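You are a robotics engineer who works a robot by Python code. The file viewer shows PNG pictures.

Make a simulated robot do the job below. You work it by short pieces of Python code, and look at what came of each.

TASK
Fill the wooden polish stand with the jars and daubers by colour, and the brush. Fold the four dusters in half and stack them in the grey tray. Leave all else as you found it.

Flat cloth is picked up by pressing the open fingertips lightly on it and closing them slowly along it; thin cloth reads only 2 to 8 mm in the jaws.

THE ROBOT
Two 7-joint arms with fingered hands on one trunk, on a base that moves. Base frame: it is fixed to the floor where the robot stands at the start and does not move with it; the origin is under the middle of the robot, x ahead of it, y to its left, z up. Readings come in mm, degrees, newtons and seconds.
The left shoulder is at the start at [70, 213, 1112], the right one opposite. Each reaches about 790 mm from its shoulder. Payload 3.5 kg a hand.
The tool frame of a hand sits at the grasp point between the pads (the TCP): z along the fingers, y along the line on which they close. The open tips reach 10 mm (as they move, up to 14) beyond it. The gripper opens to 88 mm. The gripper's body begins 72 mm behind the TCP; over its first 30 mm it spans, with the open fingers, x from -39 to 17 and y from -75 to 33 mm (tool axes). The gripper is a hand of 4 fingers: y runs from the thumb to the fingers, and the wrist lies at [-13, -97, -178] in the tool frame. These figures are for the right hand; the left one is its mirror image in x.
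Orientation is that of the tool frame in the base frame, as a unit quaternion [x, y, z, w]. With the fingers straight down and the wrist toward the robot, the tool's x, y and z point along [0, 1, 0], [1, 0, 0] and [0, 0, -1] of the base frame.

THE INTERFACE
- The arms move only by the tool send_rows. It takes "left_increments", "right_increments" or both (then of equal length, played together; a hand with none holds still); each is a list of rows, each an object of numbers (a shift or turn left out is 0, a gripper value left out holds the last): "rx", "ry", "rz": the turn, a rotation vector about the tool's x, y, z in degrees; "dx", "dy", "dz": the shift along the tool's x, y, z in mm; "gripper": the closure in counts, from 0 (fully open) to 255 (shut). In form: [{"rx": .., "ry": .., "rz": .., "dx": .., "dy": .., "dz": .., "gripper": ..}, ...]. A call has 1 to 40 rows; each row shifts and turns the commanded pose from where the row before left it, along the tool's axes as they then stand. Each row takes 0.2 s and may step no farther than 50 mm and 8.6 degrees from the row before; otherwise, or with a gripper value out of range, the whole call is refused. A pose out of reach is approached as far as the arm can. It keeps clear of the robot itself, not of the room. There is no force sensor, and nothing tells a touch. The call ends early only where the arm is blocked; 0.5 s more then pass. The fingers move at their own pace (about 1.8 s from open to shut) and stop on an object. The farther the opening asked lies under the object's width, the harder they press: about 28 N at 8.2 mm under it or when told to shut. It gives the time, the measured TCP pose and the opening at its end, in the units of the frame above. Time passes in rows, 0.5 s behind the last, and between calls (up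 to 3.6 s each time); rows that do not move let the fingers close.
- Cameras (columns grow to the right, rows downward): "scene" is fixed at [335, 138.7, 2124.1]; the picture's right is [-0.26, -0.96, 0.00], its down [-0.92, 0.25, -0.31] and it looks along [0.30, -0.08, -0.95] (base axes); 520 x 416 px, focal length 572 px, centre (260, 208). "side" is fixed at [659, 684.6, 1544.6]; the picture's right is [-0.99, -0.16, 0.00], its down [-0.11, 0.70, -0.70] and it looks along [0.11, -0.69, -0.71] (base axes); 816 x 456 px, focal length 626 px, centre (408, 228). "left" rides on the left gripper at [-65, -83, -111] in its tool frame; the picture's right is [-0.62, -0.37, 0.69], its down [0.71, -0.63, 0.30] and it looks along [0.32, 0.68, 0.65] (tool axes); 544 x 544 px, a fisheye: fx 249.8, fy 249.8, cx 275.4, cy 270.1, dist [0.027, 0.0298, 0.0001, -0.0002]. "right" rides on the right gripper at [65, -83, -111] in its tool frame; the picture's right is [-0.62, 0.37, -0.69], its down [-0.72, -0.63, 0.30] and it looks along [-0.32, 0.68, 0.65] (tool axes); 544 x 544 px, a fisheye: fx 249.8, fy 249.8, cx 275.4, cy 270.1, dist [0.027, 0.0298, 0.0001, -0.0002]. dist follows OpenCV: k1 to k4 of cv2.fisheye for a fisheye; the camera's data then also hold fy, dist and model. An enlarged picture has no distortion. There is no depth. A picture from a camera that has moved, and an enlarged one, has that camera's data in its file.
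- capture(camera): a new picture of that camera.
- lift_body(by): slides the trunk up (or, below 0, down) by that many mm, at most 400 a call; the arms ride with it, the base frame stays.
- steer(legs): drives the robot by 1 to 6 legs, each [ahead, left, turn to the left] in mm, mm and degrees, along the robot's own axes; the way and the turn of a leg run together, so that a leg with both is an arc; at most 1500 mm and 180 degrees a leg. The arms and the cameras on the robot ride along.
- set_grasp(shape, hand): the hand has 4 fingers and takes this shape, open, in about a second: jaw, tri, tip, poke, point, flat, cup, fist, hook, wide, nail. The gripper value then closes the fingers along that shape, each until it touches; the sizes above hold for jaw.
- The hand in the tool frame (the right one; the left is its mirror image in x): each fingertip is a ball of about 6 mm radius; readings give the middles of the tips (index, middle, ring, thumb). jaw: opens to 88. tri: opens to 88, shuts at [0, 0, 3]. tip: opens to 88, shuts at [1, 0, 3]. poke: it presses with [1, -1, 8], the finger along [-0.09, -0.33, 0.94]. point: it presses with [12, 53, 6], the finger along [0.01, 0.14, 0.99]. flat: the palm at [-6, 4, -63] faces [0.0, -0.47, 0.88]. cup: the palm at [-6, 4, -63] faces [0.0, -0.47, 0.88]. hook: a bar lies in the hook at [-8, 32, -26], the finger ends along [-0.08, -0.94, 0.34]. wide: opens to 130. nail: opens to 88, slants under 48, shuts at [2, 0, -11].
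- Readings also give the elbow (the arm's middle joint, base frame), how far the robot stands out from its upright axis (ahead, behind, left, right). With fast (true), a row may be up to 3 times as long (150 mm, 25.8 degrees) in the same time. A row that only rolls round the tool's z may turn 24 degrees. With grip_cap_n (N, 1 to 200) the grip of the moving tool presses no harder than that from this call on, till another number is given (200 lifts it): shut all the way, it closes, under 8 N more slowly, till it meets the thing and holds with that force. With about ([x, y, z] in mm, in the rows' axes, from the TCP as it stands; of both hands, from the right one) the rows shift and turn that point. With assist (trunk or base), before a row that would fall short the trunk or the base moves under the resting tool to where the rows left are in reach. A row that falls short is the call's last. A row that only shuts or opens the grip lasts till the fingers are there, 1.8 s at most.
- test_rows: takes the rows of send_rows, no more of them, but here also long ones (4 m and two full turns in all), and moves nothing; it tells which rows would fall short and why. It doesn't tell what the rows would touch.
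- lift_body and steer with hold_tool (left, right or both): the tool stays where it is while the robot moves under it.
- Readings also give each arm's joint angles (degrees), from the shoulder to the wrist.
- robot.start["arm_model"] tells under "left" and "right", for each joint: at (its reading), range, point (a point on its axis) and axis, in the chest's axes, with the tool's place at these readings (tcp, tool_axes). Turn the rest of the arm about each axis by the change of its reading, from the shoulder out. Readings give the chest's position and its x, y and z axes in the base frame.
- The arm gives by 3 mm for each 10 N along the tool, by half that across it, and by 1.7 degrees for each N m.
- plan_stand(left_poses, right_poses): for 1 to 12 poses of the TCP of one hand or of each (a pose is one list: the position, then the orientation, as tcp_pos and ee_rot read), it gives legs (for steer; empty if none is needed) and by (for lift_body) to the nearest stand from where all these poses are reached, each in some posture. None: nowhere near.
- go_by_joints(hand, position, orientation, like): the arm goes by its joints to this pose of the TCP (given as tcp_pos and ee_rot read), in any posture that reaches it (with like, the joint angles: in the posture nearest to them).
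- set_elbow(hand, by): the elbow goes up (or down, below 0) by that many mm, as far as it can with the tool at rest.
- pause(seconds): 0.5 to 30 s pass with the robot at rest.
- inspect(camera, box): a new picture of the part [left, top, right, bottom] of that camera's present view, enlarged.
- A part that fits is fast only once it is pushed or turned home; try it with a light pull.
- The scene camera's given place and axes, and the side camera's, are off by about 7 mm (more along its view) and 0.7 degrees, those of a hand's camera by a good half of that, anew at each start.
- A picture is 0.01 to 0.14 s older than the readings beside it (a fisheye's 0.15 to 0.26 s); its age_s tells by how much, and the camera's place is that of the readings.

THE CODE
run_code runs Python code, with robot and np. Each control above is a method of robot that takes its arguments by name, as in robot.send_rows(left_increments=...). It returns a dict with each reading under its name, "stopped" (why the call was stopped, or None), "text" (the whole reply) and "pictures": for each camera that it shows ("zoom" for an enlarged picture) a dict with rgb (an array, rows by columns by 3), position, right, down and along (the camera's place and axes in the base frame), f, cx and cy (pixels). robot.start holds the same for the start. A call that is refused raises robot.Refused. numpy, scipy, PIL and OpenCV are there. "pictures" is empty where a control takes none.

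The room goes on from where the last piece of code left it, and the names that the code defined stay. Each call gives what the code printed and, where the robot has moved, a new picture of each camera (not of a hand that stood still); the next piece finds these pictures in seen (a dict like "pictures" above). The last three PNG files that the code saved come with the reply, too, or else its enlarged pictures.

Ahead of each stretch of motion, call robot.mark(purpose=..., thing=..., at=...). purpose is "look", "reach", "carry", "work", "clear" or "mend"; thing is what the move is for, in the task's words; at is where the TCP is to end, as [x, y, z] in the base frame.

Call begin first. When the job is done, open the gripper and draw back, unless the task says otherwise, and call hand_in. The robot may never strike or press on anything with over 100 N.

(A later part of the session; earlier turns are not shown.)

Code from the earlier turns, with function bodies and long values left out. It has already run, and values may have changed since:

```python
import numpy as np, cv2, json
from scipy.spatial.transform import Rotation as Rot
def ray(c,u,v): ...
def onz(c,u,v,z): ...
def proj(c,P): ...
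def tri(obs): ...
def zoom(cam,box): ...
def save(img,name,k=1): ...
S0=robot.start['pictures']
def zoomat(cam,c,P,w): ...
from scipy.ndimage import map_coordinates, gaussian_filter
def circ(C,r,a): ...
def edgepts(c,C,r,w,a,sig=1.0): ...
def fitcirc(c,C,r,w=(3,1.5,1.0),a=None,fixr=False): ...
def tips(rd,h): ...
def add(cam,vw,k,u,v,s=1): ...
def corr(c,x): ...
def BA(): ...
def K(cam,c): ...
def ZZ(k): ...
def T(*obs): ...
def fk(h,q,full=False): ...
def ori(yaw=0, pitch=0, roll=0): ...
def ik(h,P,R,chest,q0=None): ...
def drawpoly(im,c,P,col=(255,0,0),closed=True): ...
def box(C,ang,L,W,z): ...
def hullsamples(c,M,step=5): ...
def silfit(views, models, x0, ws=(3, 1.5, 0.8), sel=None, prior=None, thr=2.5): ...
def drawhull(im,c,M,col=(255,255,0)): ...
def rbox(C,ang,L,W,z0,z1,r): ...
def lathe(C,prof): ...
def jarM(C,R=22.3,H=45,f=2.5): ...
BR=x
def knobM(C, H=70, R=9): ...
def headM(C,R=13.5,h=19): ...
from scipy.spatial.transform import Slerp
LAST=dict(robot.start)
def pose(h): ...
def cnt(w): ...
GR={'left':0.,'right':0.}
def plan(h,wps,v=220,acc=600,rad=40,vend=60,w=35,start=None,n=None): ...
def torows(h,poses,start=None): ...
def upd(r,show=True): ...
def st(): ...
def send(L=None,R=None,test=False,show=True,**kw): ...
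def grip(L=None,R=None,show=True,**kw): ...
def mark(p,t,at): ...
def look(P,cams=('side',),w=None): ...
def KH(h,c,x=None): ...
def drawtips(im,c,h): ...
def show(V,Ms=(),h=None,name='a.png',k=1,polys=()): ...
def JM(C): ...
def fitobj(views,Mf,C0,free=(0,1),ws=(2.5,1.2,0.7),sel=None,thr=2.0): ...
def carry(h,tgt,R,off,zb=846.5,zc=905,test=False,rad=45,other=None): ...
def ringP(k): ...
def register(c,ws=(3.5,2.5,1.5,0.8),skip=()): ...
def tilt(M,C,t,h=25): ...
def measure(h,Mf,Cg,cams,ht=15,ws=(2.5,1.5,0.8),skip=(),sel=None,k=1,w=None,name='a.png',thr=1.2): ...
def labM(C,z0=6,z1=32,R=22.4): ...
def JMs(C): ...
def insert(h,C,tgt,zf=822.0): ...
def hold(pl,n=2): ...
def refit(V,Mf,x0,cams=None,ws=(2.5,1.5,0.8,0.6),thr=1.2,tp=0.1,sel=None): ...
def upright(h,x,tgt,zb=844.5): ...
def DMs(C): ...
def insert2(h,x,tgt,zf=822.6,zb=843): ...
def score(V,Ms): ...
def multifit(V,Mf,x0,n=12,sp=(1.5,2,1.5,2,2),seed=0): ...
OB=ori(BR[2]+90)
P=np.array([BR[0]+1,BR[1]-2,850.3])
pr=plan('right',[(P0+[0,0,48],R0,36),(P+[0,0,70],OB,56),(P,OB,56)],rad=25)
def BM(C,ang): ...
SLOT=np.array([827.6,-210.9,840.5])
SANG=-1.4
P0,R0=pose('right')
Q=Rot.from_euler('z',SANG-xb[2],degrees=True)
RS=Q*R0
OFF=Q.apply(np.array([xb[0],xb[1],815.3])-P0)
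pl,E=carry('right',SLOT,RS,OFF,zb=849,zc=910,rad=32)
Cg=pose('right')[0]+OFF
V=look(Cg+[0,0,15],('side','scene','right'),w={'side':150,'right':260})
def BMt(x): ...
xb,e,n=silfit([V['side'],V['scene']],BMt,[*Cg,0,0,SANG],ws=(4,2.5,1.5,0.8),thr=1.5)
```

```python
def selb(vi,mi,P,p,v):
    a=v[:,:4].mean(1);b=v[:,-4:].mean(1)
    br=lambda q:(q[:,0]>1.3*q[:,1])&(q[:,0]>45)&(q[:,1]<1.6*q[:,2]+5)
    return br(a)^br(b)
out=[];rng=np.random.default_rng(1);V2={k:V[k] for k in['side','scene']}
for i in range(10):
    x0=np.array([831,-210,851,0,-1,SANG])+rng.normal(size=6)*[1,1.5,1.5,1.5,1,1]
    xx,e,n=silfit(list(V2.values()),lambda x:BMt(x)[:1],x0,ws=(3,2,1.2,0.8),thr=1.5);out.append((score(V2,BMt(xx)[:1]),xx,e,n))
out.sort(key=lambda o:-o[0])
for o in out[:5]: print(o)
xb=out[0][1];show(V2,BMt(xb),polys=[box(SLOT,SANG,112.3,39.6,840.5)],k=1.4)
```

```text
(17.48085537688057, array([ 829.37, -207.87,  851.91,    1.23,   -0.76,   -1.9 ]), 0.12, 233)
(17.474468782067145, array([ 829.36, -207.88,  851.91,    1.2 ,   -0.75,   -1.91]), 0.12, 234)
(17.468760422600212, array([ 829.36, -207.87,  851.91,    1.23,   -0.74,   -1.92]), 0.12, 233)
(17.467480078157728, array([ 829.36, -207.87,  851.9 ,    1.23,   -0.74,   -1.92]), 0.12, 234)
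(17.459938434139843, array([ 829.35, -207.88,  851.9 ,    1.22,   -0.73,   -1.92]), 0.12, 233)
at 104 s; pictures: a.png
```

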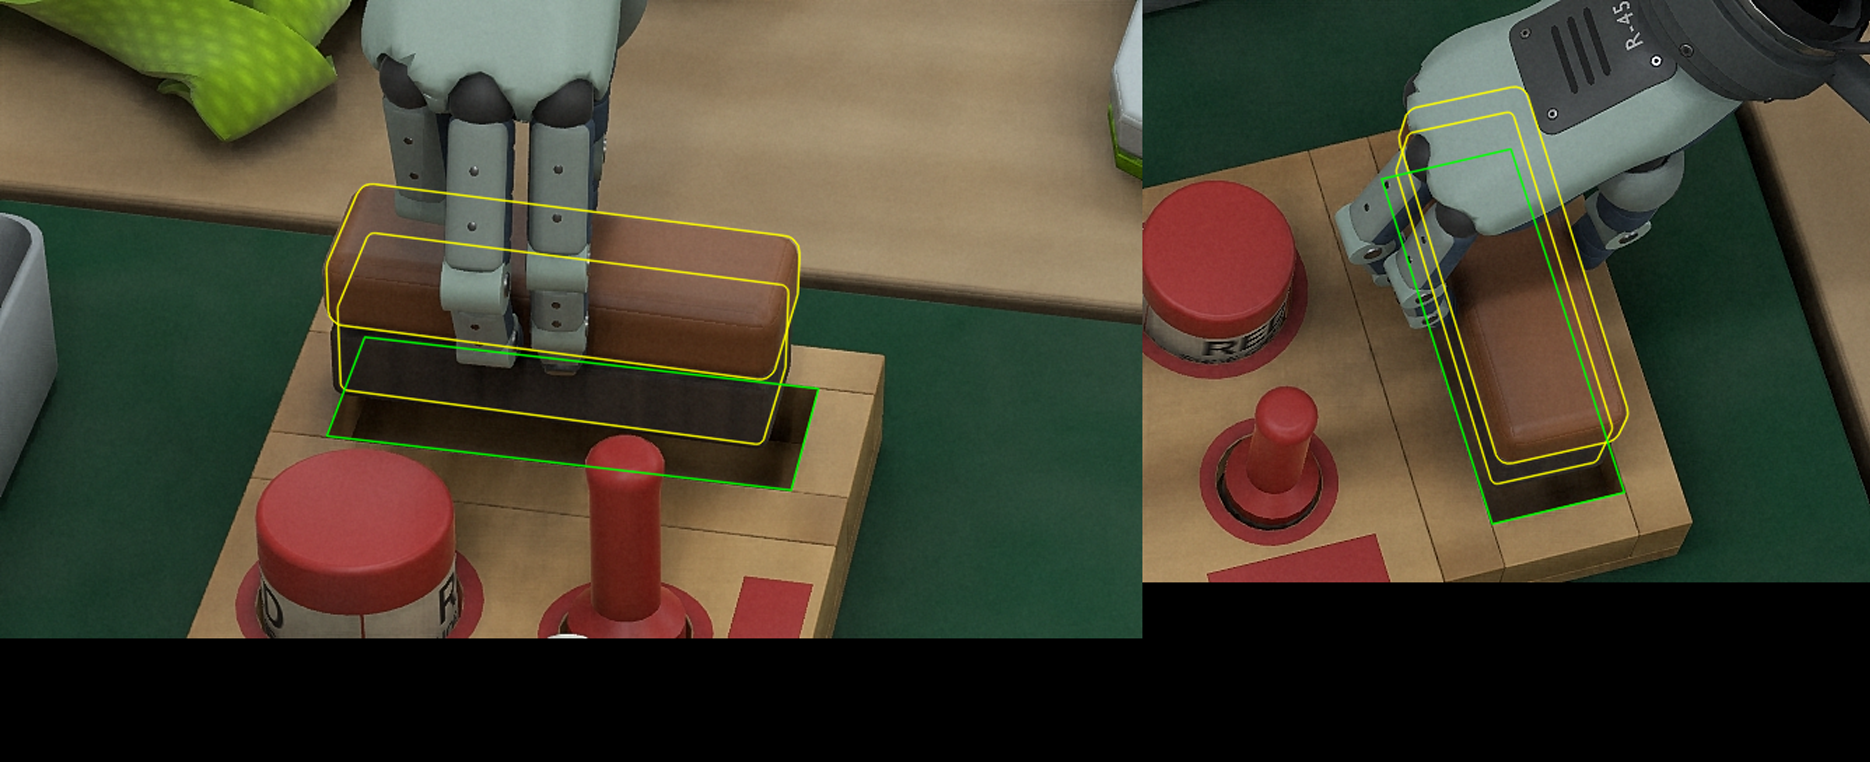

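```python
P0,R0=pose('right');Cb=xb[:3]+[0.6,0,0]
Q=Rot.from_euler('z',SANG-xb[5],degrees=True)*Rot.from_rotvec(np.radians([-xb[3],-xb[4],0]))
E=np.array([SLOT[0],SLOT[1],844])+Q.apply(P0-Cb);RE=Q*R0
pl=[(P0+(E-P0)*[0.6,0.6,0.4],Slerp([0,1],Rot.concatenate([R0,RE]))(0.6),None),(E+[0,0,1],RE,None)]+[(E-[0,0,z],RE,None) for z in [1,5,11,17,21.3]]
r=send(R=hold(pl,1))
V=look(SLOT+[0,0,10],('side','scene'),w={'side':150})
show(V,BM([SLOT[0],SLOT[1],821.8],SANG)[:1],polys=[box(SLOT,SANG,112.3,39.6,840.5)],k=1.3)
```

```text
left [715.5 420.7 959.1] yaw/pitch/roll [-5.27  0.25 -0.07] w 43.2 q [160  62  11  99  38 -10 -64]
right [ 830.3 -211.2  857.4] yaw/pitch/roll [89.09 -1.49  0.56] w 31.7 q [ 97  18  27  34 -18 -71 -85]
t 105.8 base [205.2, -11.9, 0.1] chest [207.2, -8.9, 1111.6]
right rows 8 err [ 0.53 -0.6   1.44]
at 106 s; pictures: scene, right, side, a.png
```

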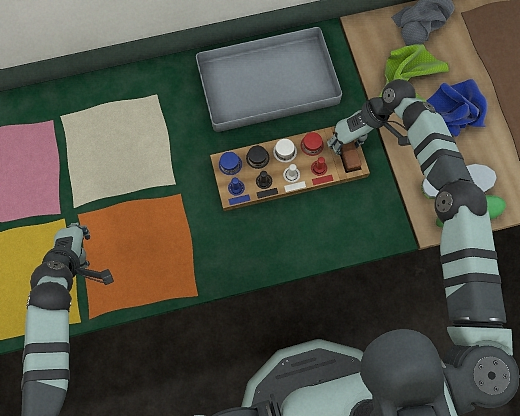

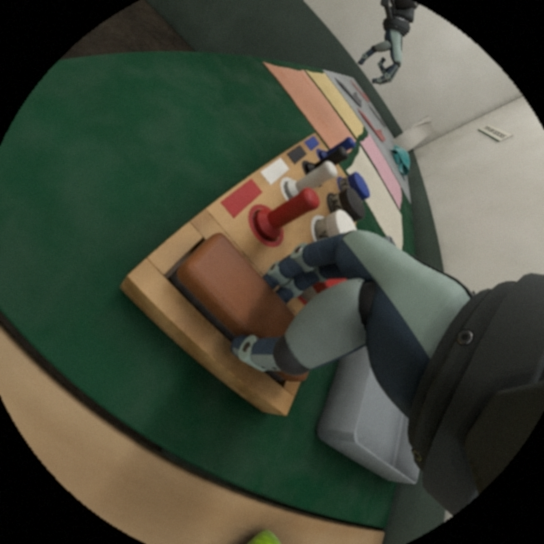

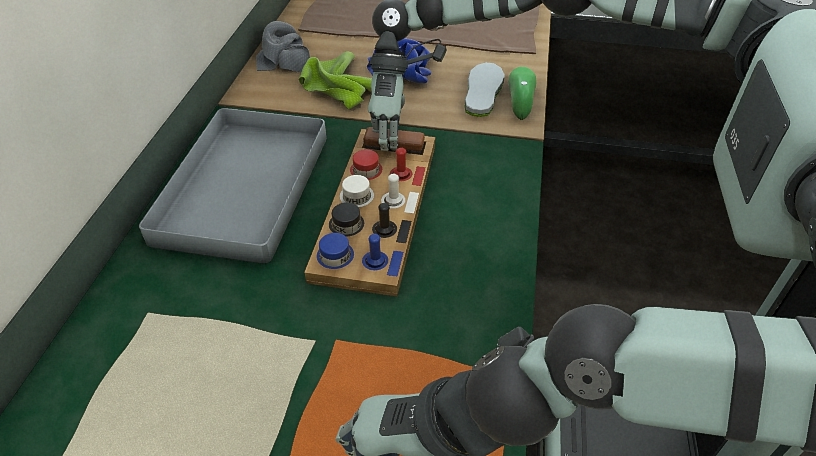

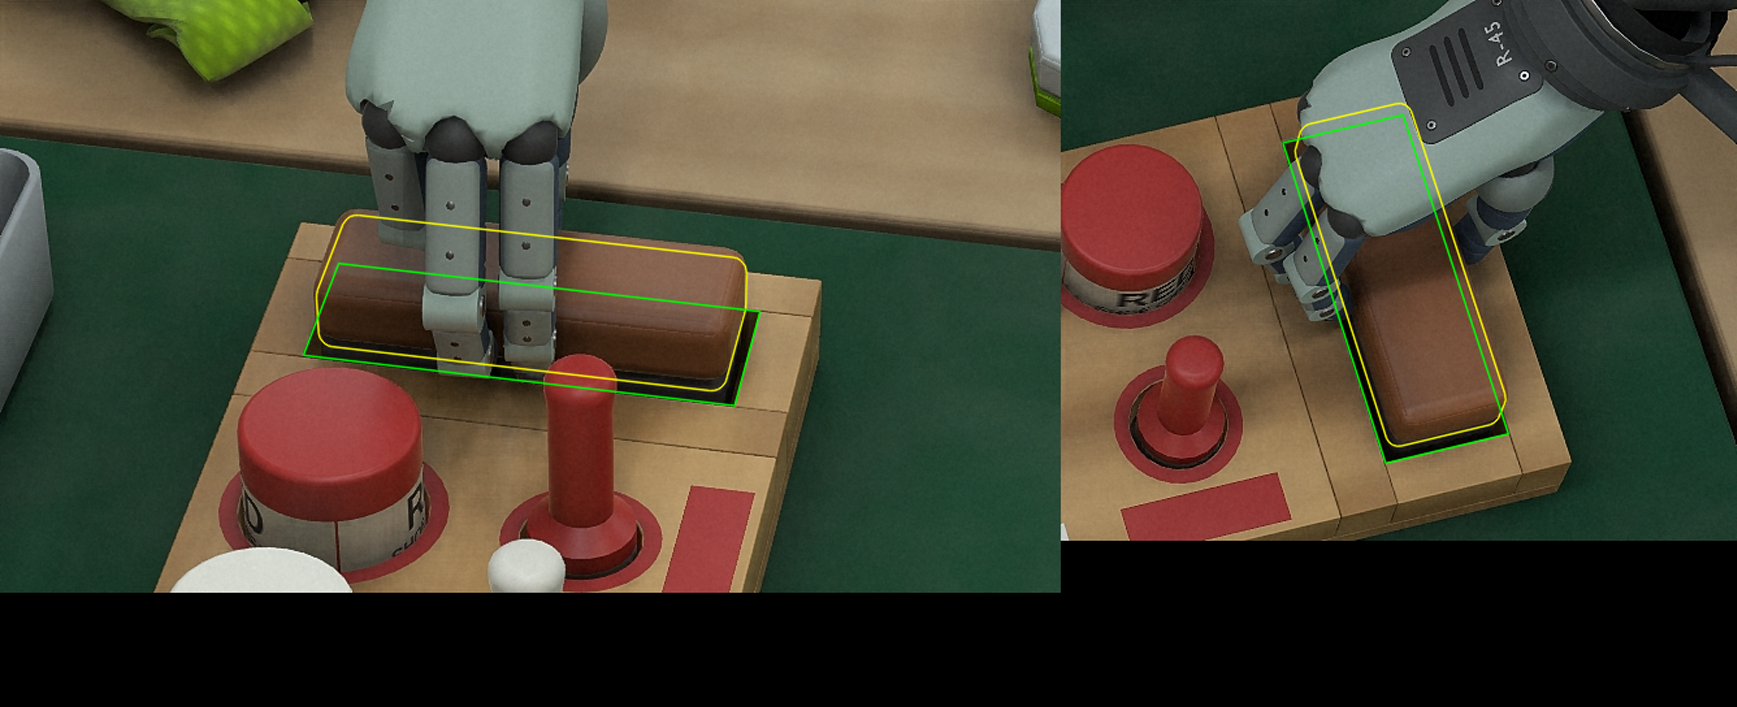

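```python
def topview(c,z,xr,yr,s=1.0):
    xs=np.arange(xr[1],xr[0],-1/s);ys=np.arange(yr[1],yr[0],-1/s)
    X,Y=np.meshgrid(xs,ys,indexing='ij');P=np.c_[X.ravel(),Y.ravel(),np.full(X.size,z)]
    p=proj(c,P);bad=((P-c['position'])@c['along'])<5;p[bad]=-100
    return cv2.remap(c['rgb'],(p[:,0]-.5).reshape(X.shape).astype(np.float32),(p[:,1]-.5).reshape(X.shape).astype(np.float32),cv2.INTER_LINEAR)
def gridon(im,xr,yr,s,step=50):
    im=im.copy()
    for x in range(int(np.ceil(xr[0]/step)*step),int(xr[1]),step):
        v=int((xr[1]-x)*s);cv2.line(im,(0,v),(8,v),(255,255,255),1);cv2.putText(im,str(x),(10,v+4),0,0.4,(255,255,255),1)
    for y in range(int(np.ceil(yr[0]/step)*step),int(yr[1]),step):
        u=int((yr[1]-y)*s);cv2.line(im,(u,0),(u,8),(255,255,255),1);cv2.putText(im,str(y),(u-12,20),0,0.4,(255,255,255),1)
    return im
def outline(c,seed,xr,yr,z=815.3,tol=0.055):
    im=topview(c,z,xr,yr,1).astype(float);im=gaussian_filter(im,(1,1,0));ch=im/(im.sum(2,keepdims=True)+20)
    s=ch[int(xr[1]-seed[0]),int(yr[1]-seed[1])];m=(np.linalg.norm(ch-s,axis=2)<tol)&(im.sum(2)>0.55*im[int(xr[1]-seed[0]),int(yr[1]-seed[1])].sum())
    n,l=cv2.connectedComponents(m.astype(np.uint8));m=(l==l[int(xr[1]-seed[0]),int(yr[1]-seed[1])])
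    return m
def edges(m,xr,yr):
    ii,jj=np.nonzero(m);X=xr[1]-ii;Y=yr[1]-jj
    print(' centre',X.mean().round(1),Y.mean().round(1),'area',m.sum())
    for y in np.linspace(Y.min()+22,Y.max()-22,5):
        k=np.abs(Y-y)<1;print('  y',round(y),'x',X[k].min(),X[k].max(),'mid',(X[k].min()+X[k].max())/2)
    k=np.abs(X-X.mean())<1;print('  at mid x: y',Y[k].min(),Y[k].max())
xr,yr=(560,1160),(180,790)
print('orange');edges(outline(ZZ('sc_g'),(720,340),xr,yr,tol=0.1),xr,yr)
print('cream');edges(outline(ZZ('sc_h'),(990,330),xr,yr),xr,yr)
cl=KH('left',robot.capture(camera='left')['pictures']['left'])
save(np.hstack([gridon(topview(K('scene',S0['scene']),815.3,xr,yr,1.3),xr,yr,1.3),gridon(topview(cl,815.3,xr,yr,1.3),xr,yr,1.3)]),'a.png')
xr2,yr2=(930,1230),(-290,130)
save(np.hstack([gridon(topview(ZZ('sc3'),859,xr2,yr2,2),xr2,yr2,2),gridon(topview(ZZ('sd2'),859,xr2,yr2,2),xr2,yr2,2)]),'b.png')
def chk(bx,P,pitch,cz=1111.6,yaw=0):
    q,e,mg=ik('left',np.array([P[0],P[1],P[2]]),ori(yaw,pitch),np.array([bx+2,0,cz]),[120,10,35,90,35,5,-10]);print(bx,cz,P,pitch,q.round(0),round(e,1),round(mg))
for bx in [240,280]:
    for P,p in [((722,103,824),0),((722,103,1000),0),((722,103,1000),15)]: chk(bx,P,p)
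for bx in [340,370]:
    for P,p in [((995,103,824),0),((995,103,990),0),((1150,103,935),25),((1150,103,935),35),((1150,103,980),30),((1030,103,835),10)]: chk(bx,P,p)
```

```text
orange
 centre 722.7 335.4 area 62428
  y 228 x 586 837 mid 711.5
  y 283 x 596 845 mid 720.5
  y 338 x 599 853 mid 726.0
  y 394 x 604 850 mid 727.0
  y 449 x 603 851 mid 727.0
  at mid x: y 207 461
cream
 centre 998.3 328.6 area 62898
  y 221 x 866 1118 mid 992.0
  y 276 x 873 1122 mid 997.5
  y 330 x 874 1128 mid 1001.0
  y 384 x 877 1125 mid 1001.0
  y 439 x 874 1123 mid 998.5
  at mid x: y 200 454
240 1111.6 (722, 103, 824) 0 [118.  14.  42. 117.  46.  29.   5.] 0.0 27
240 1111.6 (722, 103, 1000) 0 [140.  23.  56. 119.  59.   2.   2.] 0.0 25
240 1111.6 (722, 103, 1000) 15 [142.  20.  54. 131.  61.  23.  15.] 0.0 13
280 1111.6 (722, 103, 824) 0 [119.  13.  43. 126.  51.  33.  15.] 0.0 18
280 1111.6 (722, 103, 1000) 0 [143.  24.  59. 129.  62.   3.  10.] 0.0 15
280 1111.6 (722, 103, 1000) 15 [146.  18.  56. 140.  64.  21.  26.] 0.0 4
340 1111.6 (995, 103, 824) 0 [104.   9.  46.  68.  38.   6. -25.] 0.0 32
340 1111.6 (995, 103, 990) 0 [124.   9.  47.  69.  47. -11. -24.] 0.0 32
340 1111.6 (1150, 103, 935) 25 [ 94. -10.   9.  19.  13. -11.  -6.] 0.0 13
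340 1111.6 (1150, 103, 935) 35 [ 94.   4.  53.  37.  16.  20. -46.] 0.0 27
340 1111.6 (1150, 103, 980) 30 [ 98.   1.  57.  31.  26.  11. -48.] 0.0 24
340 1111.6 (1030, 103, 835) 10 [102.   9.  46.  66.  33.  15. -27.] 0.0 32
370 1111.6 (995, 103, 824) 0 [108.  11.  44.  79.  38.  10. -19.] 0.0 34
370 1111.6 (995, 103, 990) 0 [127.  12.  48.  80.  49.  -7. -19.] 0.0 35
370 1111.6 (1150, 103, 935) 25 [101.   5.  52.  45.  27.  14. -39.] 0.0 28
370 1111.6 (1150, 103, 935) 35 [102.   8.  45.  56.  18.  28. -35.] 0.0 31
370 1111.6 (1150, 103, 980) 30 [107.   7.  49.  53.  26.  18. -35.] 0.0 30
370 1111.6 (1030, 103, 835) 10 [106.  11.  44.  77.  33.  20. -21.] 0.0 34
at 106 s; pictures: a.png, b.png
```

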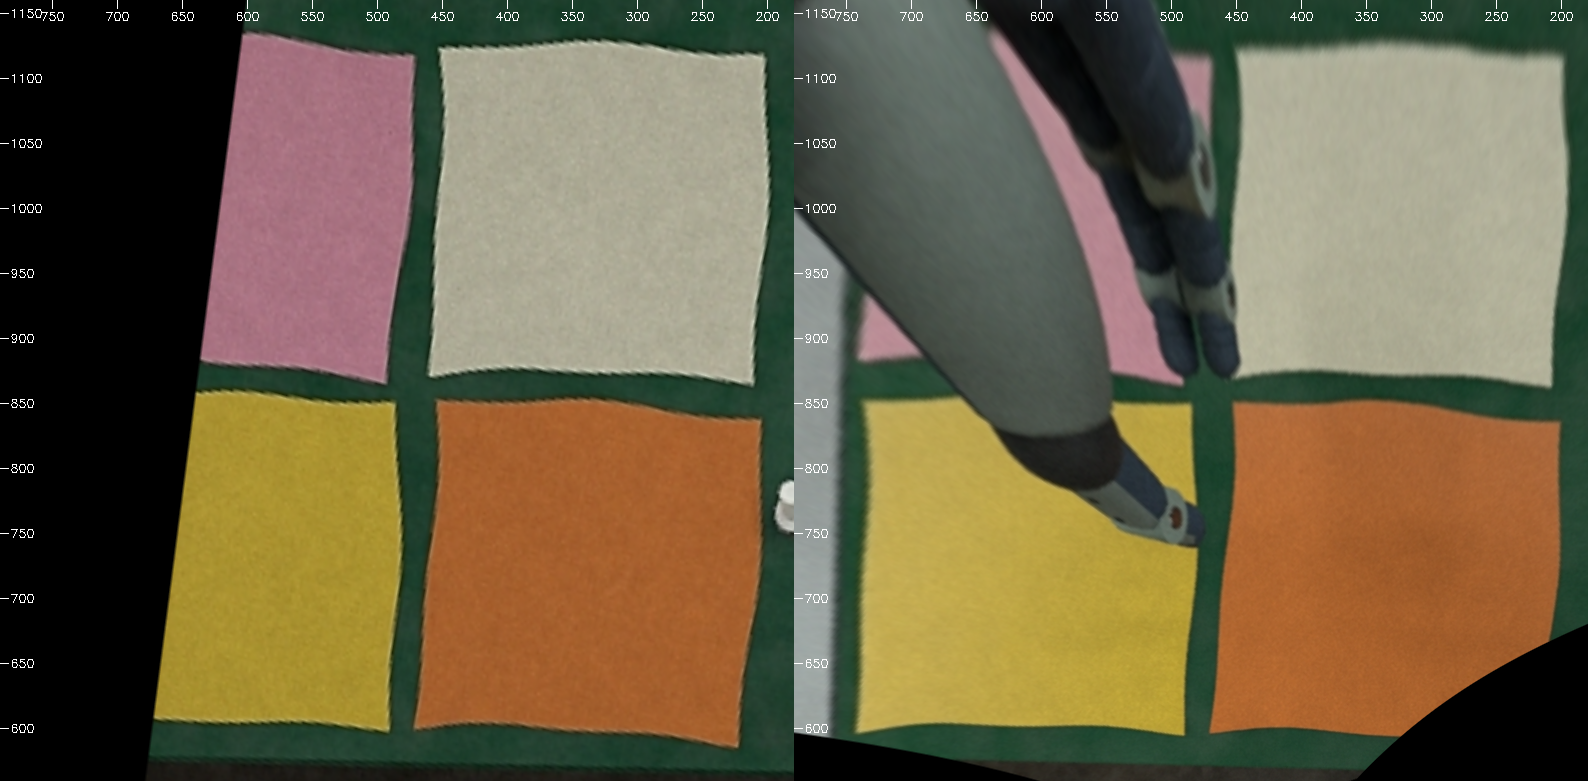

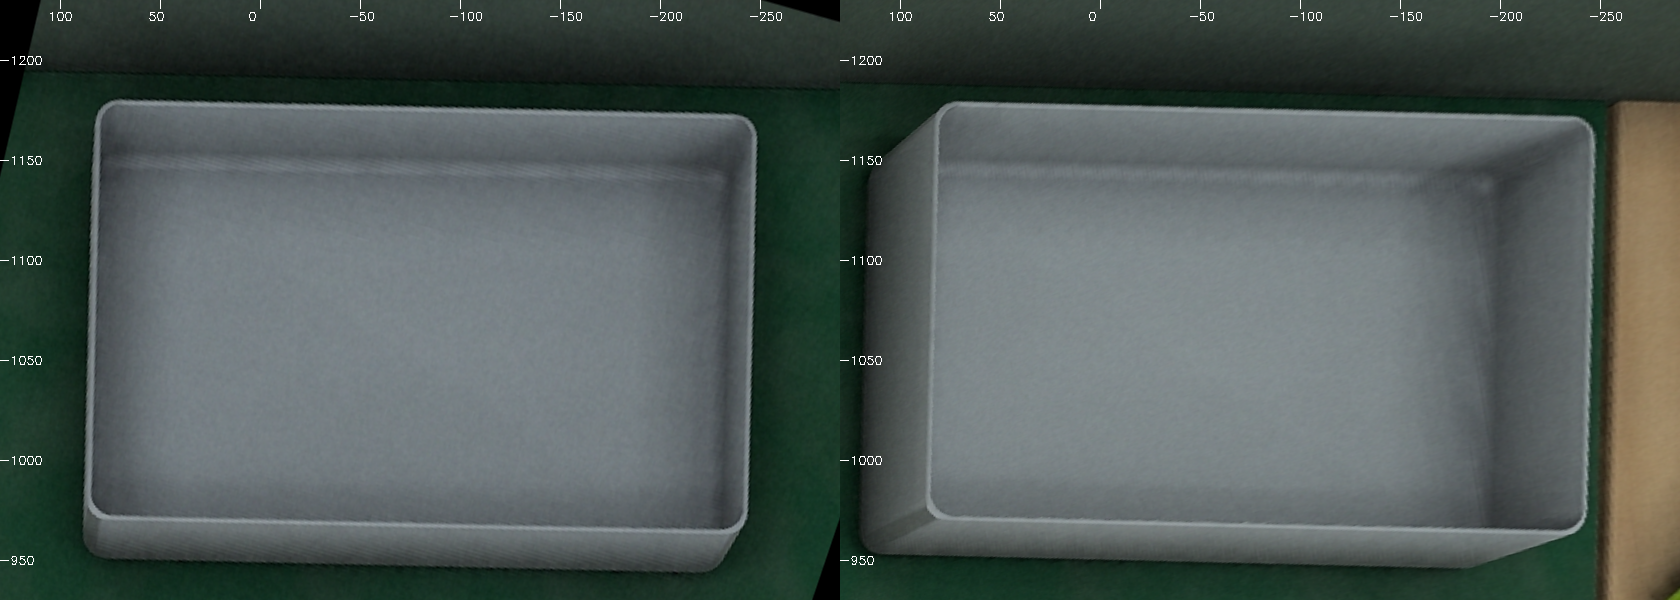

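```python
P0,R0=pose('right');OC=ori(-3.9)
mark('clear','brush',[655,-117,945])
r=grip(R=50,show=False)
pr=plan('right',[(P0+[0,0,85],R0,50),([655,-117,945],OC,36)],rad=35,w=40)
send(R=pr,test=True)
r=send(R=pr)
V=look(SLOT+[0,80,10],('side','scene'),w={'side':260,'scene':170});show(V,BM([SLOT[0],SLOT[1],821.8],SANG)[:1],k=1.3)
mark('reach','orange duster',[712,231,945])
r=upd(robot.steer(legs=[[58,346,0]],hold_tool='left'))
```

```text
every row is in reach
right fingertips at the last pose, as now bent (base frame): [[686.0, -112.0, 941.0], [685.0, -126.0, 941.0], [647.0, -138.0, 991.0], [622.0, -115.0, 942.0]]
left [715.4 420.9 959. ] yaw/pitch/roll [-5.27  0.08 -0.08] w 43.2 q [159  62  11  99  38 -10 -64]
right [ 654.2 -117.3  944.5] yaw/pitch/roll [-3.89  0.09 -0.24] w 36.9 q [152   4  33 130  34   9  21]
t 111.9 base [205.1, -11.9, 0.1] chest [206.2, -8.2, 1112.1]
right rows 17 err [-0.8 -0.3 -0.5]
left [716.  421.3 958.8] yaw/pitch/roll [-5.43  0.09 -0.24] w 43.4 q [145  16  46 128  45   9   8]
right [712.8 228.8 943.8] yaw/pitch/roll [-4.13  0.01 -0.16] w 36.9 q [152   4  33 130  34   9  21]
t 119.6 base [264.0, 339.9, -0.3] chest [265.0, 339.1, 1111.9]
at 120 s; pictures: scene, right, side, a.png
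```

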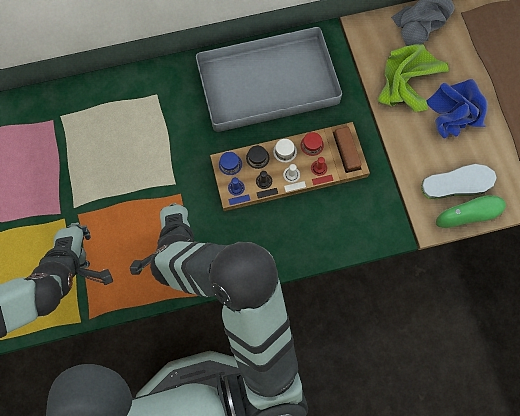

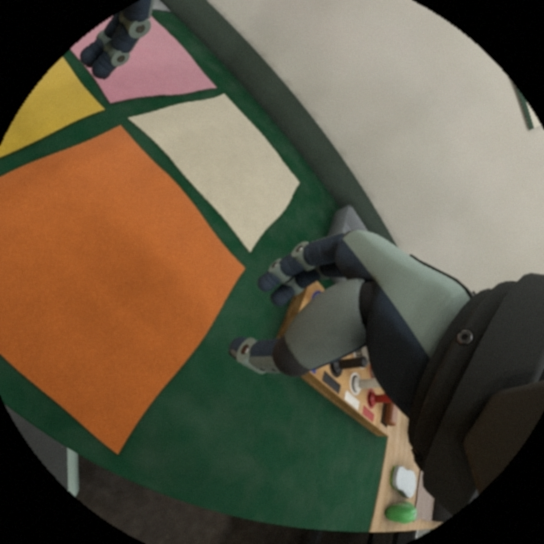

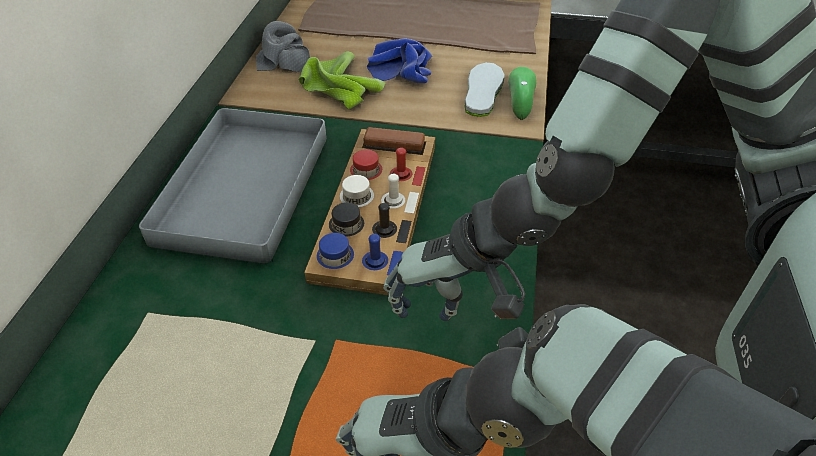

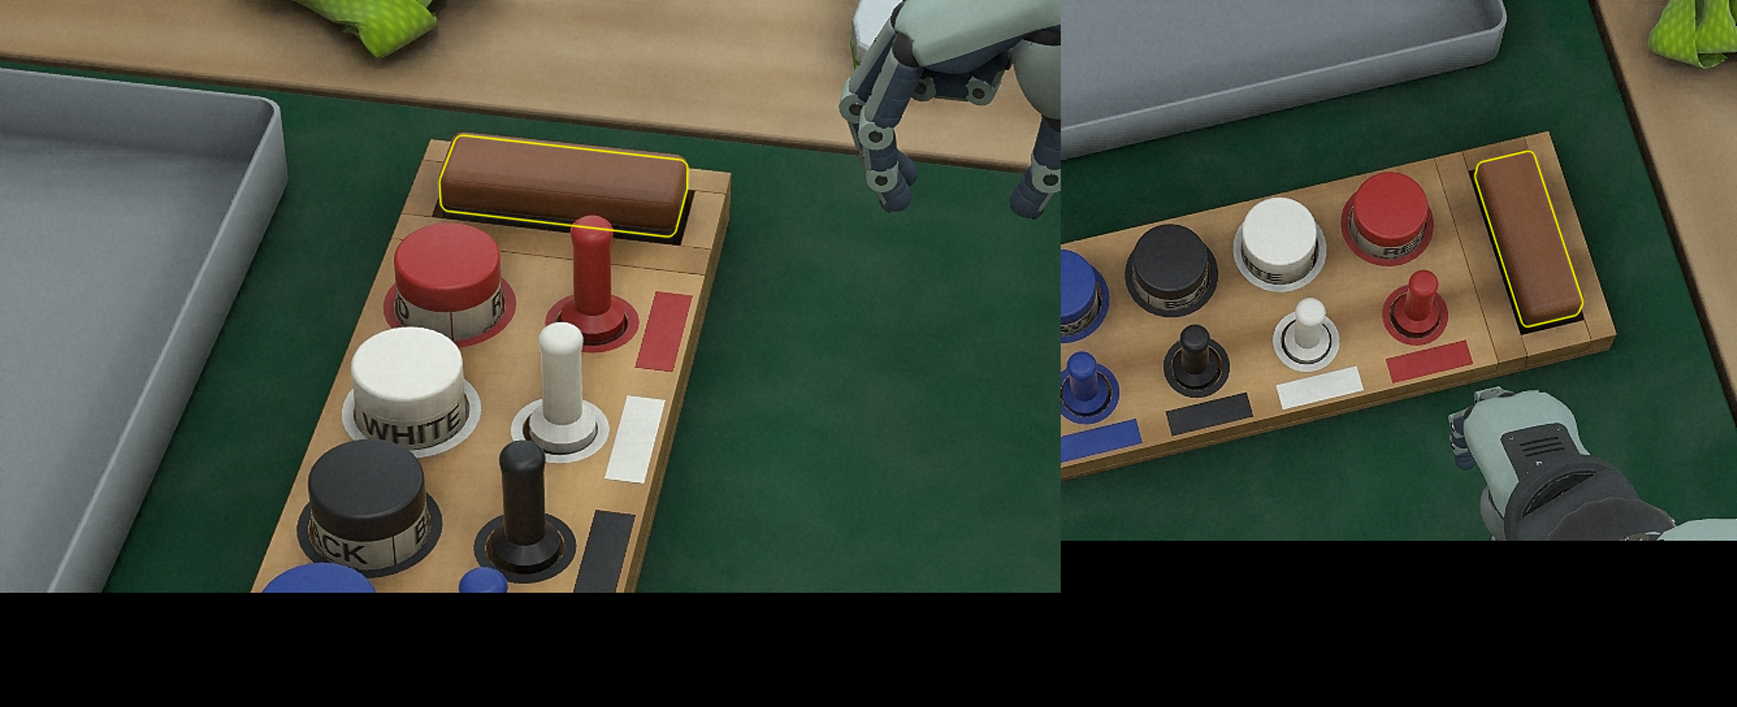

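```python
def plan2(wl,wr,**kw):
    n=max(len(plan('left',wl,**kw)),len(plan('right',wr,**kw)))
    return plan('left',wl,n=n,**kw),plan('right',wr,n=n,**kw)
PL=np.array([725.5,439,829.]);PR=np.array([713.5,229.5,829.])
pl,pr=plan2([(PL+[0,0,50],OC,40),(PL,OC,40)],[(PR+[0,0,50],OC,40),(PR,OC,40)],rad=25,v=150)
send(L=pl,R=pr,test=True)
mark('reach','orange duster',PL)
r=send(L=hold(pl),R=hold(pr))
def lookh(w=150,dz=-8,name='a.png',drawt=True):
    ims=[];V={}
    for h in ['left','right']:
        V[h]=look(pose(h)[0]+[0,0,dz],(h,),w={h:w})[h];im=V[h]['rgb'].copy()
        if drawt: drawtips(im,V[h],h)
        ims.append(im)
    save(np.hstack(ims),name,1.5);return V
V=lookh();print(tips(LAST,'left'),tips(LAST,'right'))
V=look(PR,('side',));show(V,h='right',name='b.png')
```

```text
every row is in reach
left fingertips at the last pose, as now bent (base frame): [[753.0, 431.0, 826.0], [754.0, 445.0, 825.0], [721.0, 461.0, 876.0], [697.0, 442.0, 827.0]]
right fingertips at the last pose, as now bent (base frame): [[738.0, 235.0, 825.0], [737.0, 221.0, 826.0], [706.0, 210.0, 876.0], [689.0, 232.0, 827.0]]
left [725.4 439.2 829.2] yaw/pitch/roll [-3.97  0.01 -0.16] w 40.3 q [124  11  36 124  39  30   7]
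right [713.9 229.3 829.6] yaw/pitch/roll [-3.73  0.08  0.08] w 39.5 q [131  -4  27 126  32  28  25]
t 121.8 base [264.0, 339.9, -0.3] chest [265.2, 339.4, 1111.9]
left rows 9 err [-0.1  0.2  0.2]
right rows 9 err [ 0.4 -0.2  0.6]
[[750.86 430.51 827.12]
 [751.78 445.28 826.78]
 [721.17 460.58 876.94]
 [698.29 441.48 827.2 ]] [[740.49 234.39 825.55]
 [739.19 220.64 826.63]
 [706.27 208.58 876.66]
 [688.07 231.19 827.46]]
at 122 s; pictures: scene, right, left, side, a.png, b.png
```

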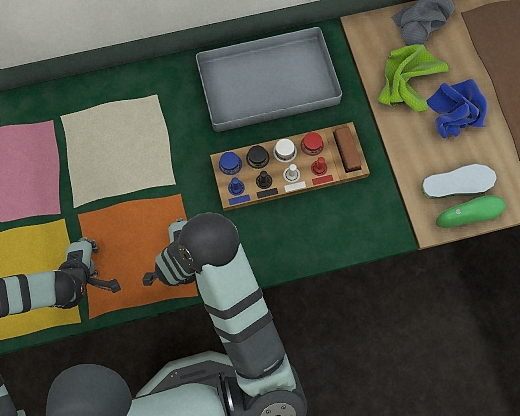

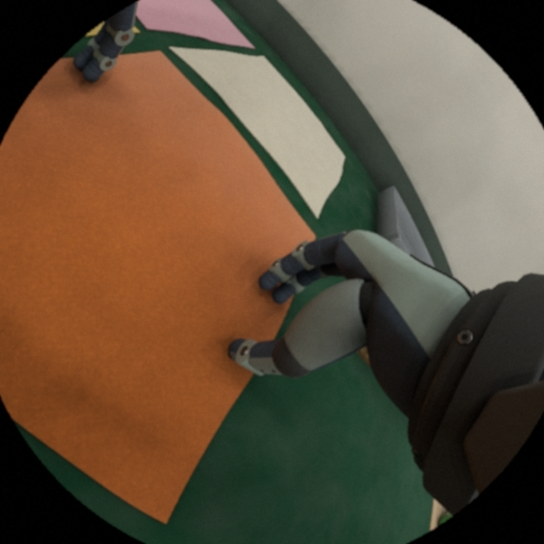

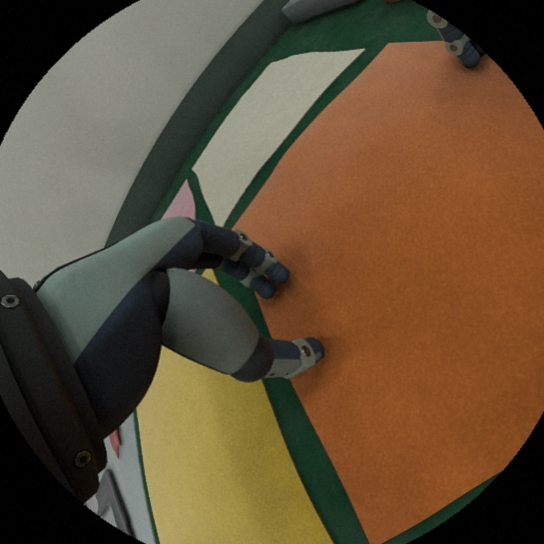

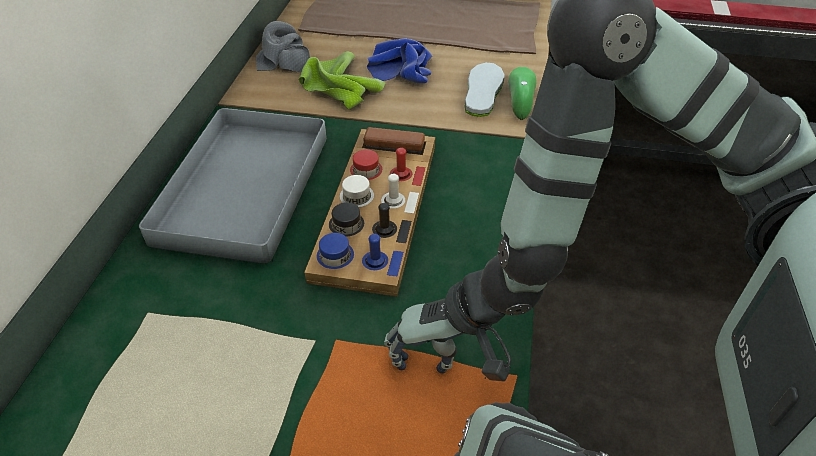

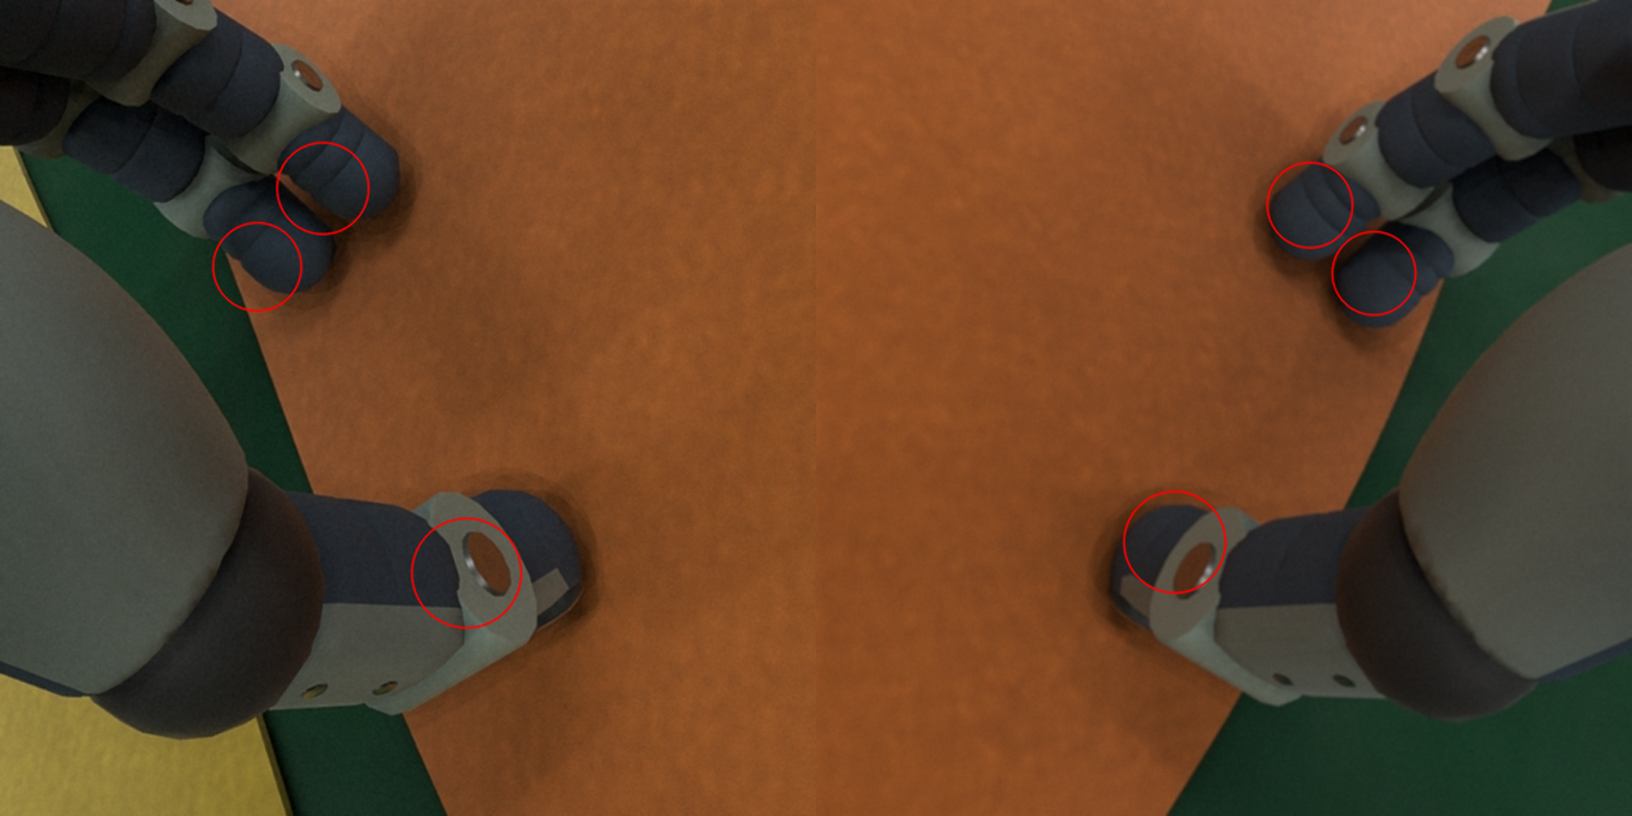

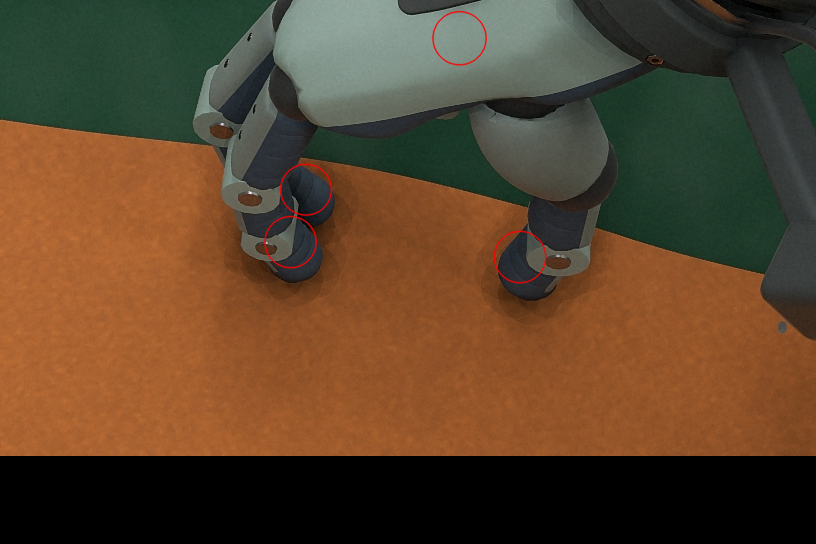

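```python
def shift(dl,dr,n=2,gl=None,gr=None,h=1,**kw):
    out={}
    for hh,d,g in(('left',dl,gl),('right',dr,gr)):
        if d is None: continue
        P,R=pose(hh);g0=GR[hh]
        out[hh[0].upper()]=hold([(P+np.array(d)*(i+1)/n,R,None if g is None else g0+(cnt(g)-g0)*(i+1)/n) for i in range(n)],h)
    return send(**out,**kw)
mark('work','orange duster',PL-[0,0,5])
r=shift([0,0,-5],[0,0,-5.4],n=3)
print(LAST['left_fingertips'],LAST['right_fingertips'])
V=lookh(drawt=False)
```

```text
left [725.7 438.6 827.6] yaw/pitch/roll [-3.97  0.09 -0.24] w 40.8 q [124  11  35 123  38  30   6]
right [714.1 229.5 829.6] yaw/pitch/roll [-3.73 -0.01  0.16] w 39.3 q [130  -4  27 126  32  27  24]
t 122.8 base [264.0, 339.9, -0.3] chest [262.9, 339.2, 1112.0]
left rows 4 err [ 0.3 -0.6  3.4]
right rows 4 err [0.2 0.2 5.4]
[[-6.9, 26.0, 2.1], [7.9, 25.9, 2.4], [20.9, -5.7, -47.8], [0.4, -27.2, 2.0]] [[6.8, 26.2, 4.1], [-7.0, 25.8, 3.0], [-21.1, -6.2, -47.1], [-0.4, -25.9, 3.0]]
at 123 s; pictures: scene, side, a.png
```

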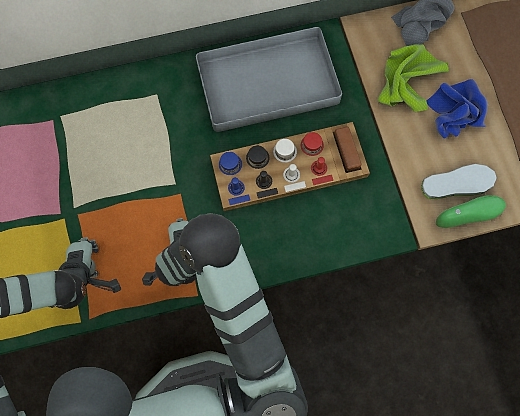

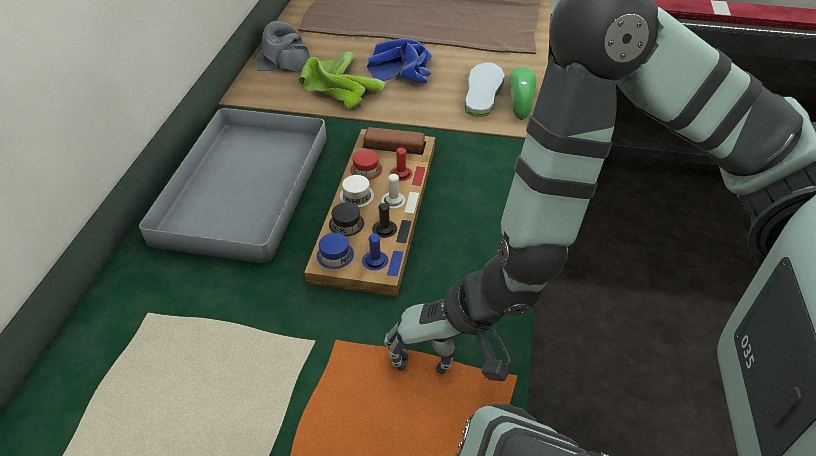

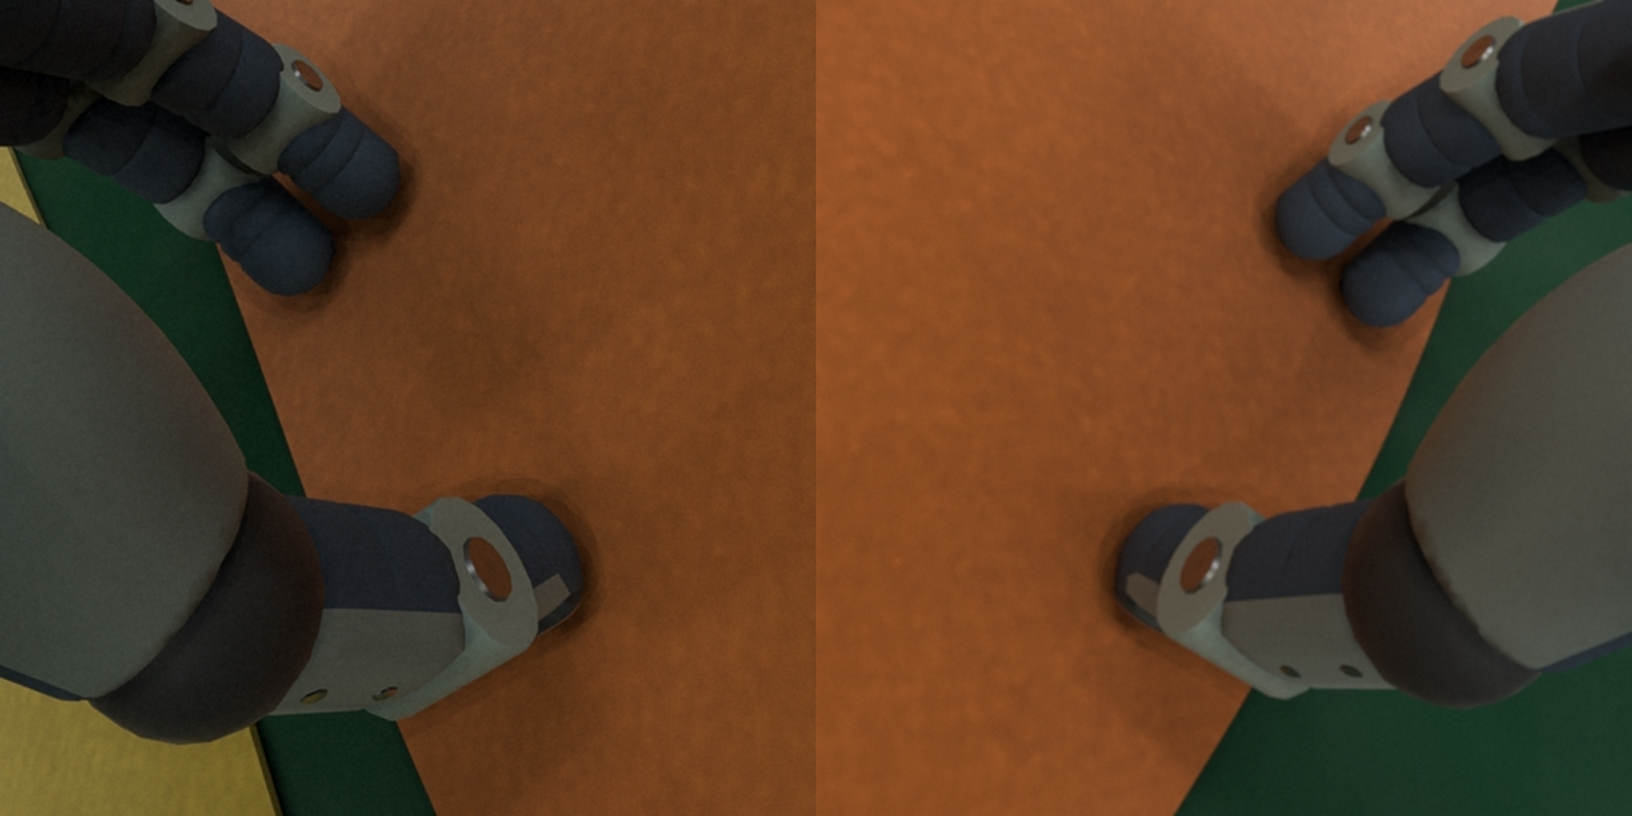

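```python
ws=[35,30,25,20,15,10,5,0]
Lr=[{'gripper':cnt(w)} for w in ws]+[{'dx':0.}]*2
Rr=[{'gripper':cnt(w)} for w in ws]+[{'dx':0.}]*2;Rr[0]['dz']=-2.0
r=upd(robot.send_rows(left_increments=Lr,right_increments=Rr,grip_cap_n=20));GR['left']=GR['right']=255.
print(LAST['left_fingertips'],LAST['right_fingertips'])
V=lookh(w=200,drawt=False)
save(zoom('side',[280,320,530,456]),'b.png')
```

```text
left [724.3 438.2 827.1] yaw/pitch/roll [-3.97  0.01 -0.16] w 0.0 q [124  10  36 123  38  30   6]
right [713.5 230.1 829.1] yaw/pitch/roll [-3.73  0.24  0.09] w 0.0 q [130  -4  27 126  32  28  25]
t 127.4 base [263.9, 339.9, -0.3] chest [262.8, 339.2, 1111.8]
[[-7.4, 0.1, 1.5], [8.0, -1.2, 1.6], [20.5, -6.2, -49.2], [0.1, 0.4, 2.5]] [[8.1, 0.6, 3.4], [-7.8, -1.0, 3.1], [-20.8, -6.2, -48.1], [-0.5, 2.0, 1.8]]
at 129 s; pictures: scene, right, left, side, a.png, b.png
```

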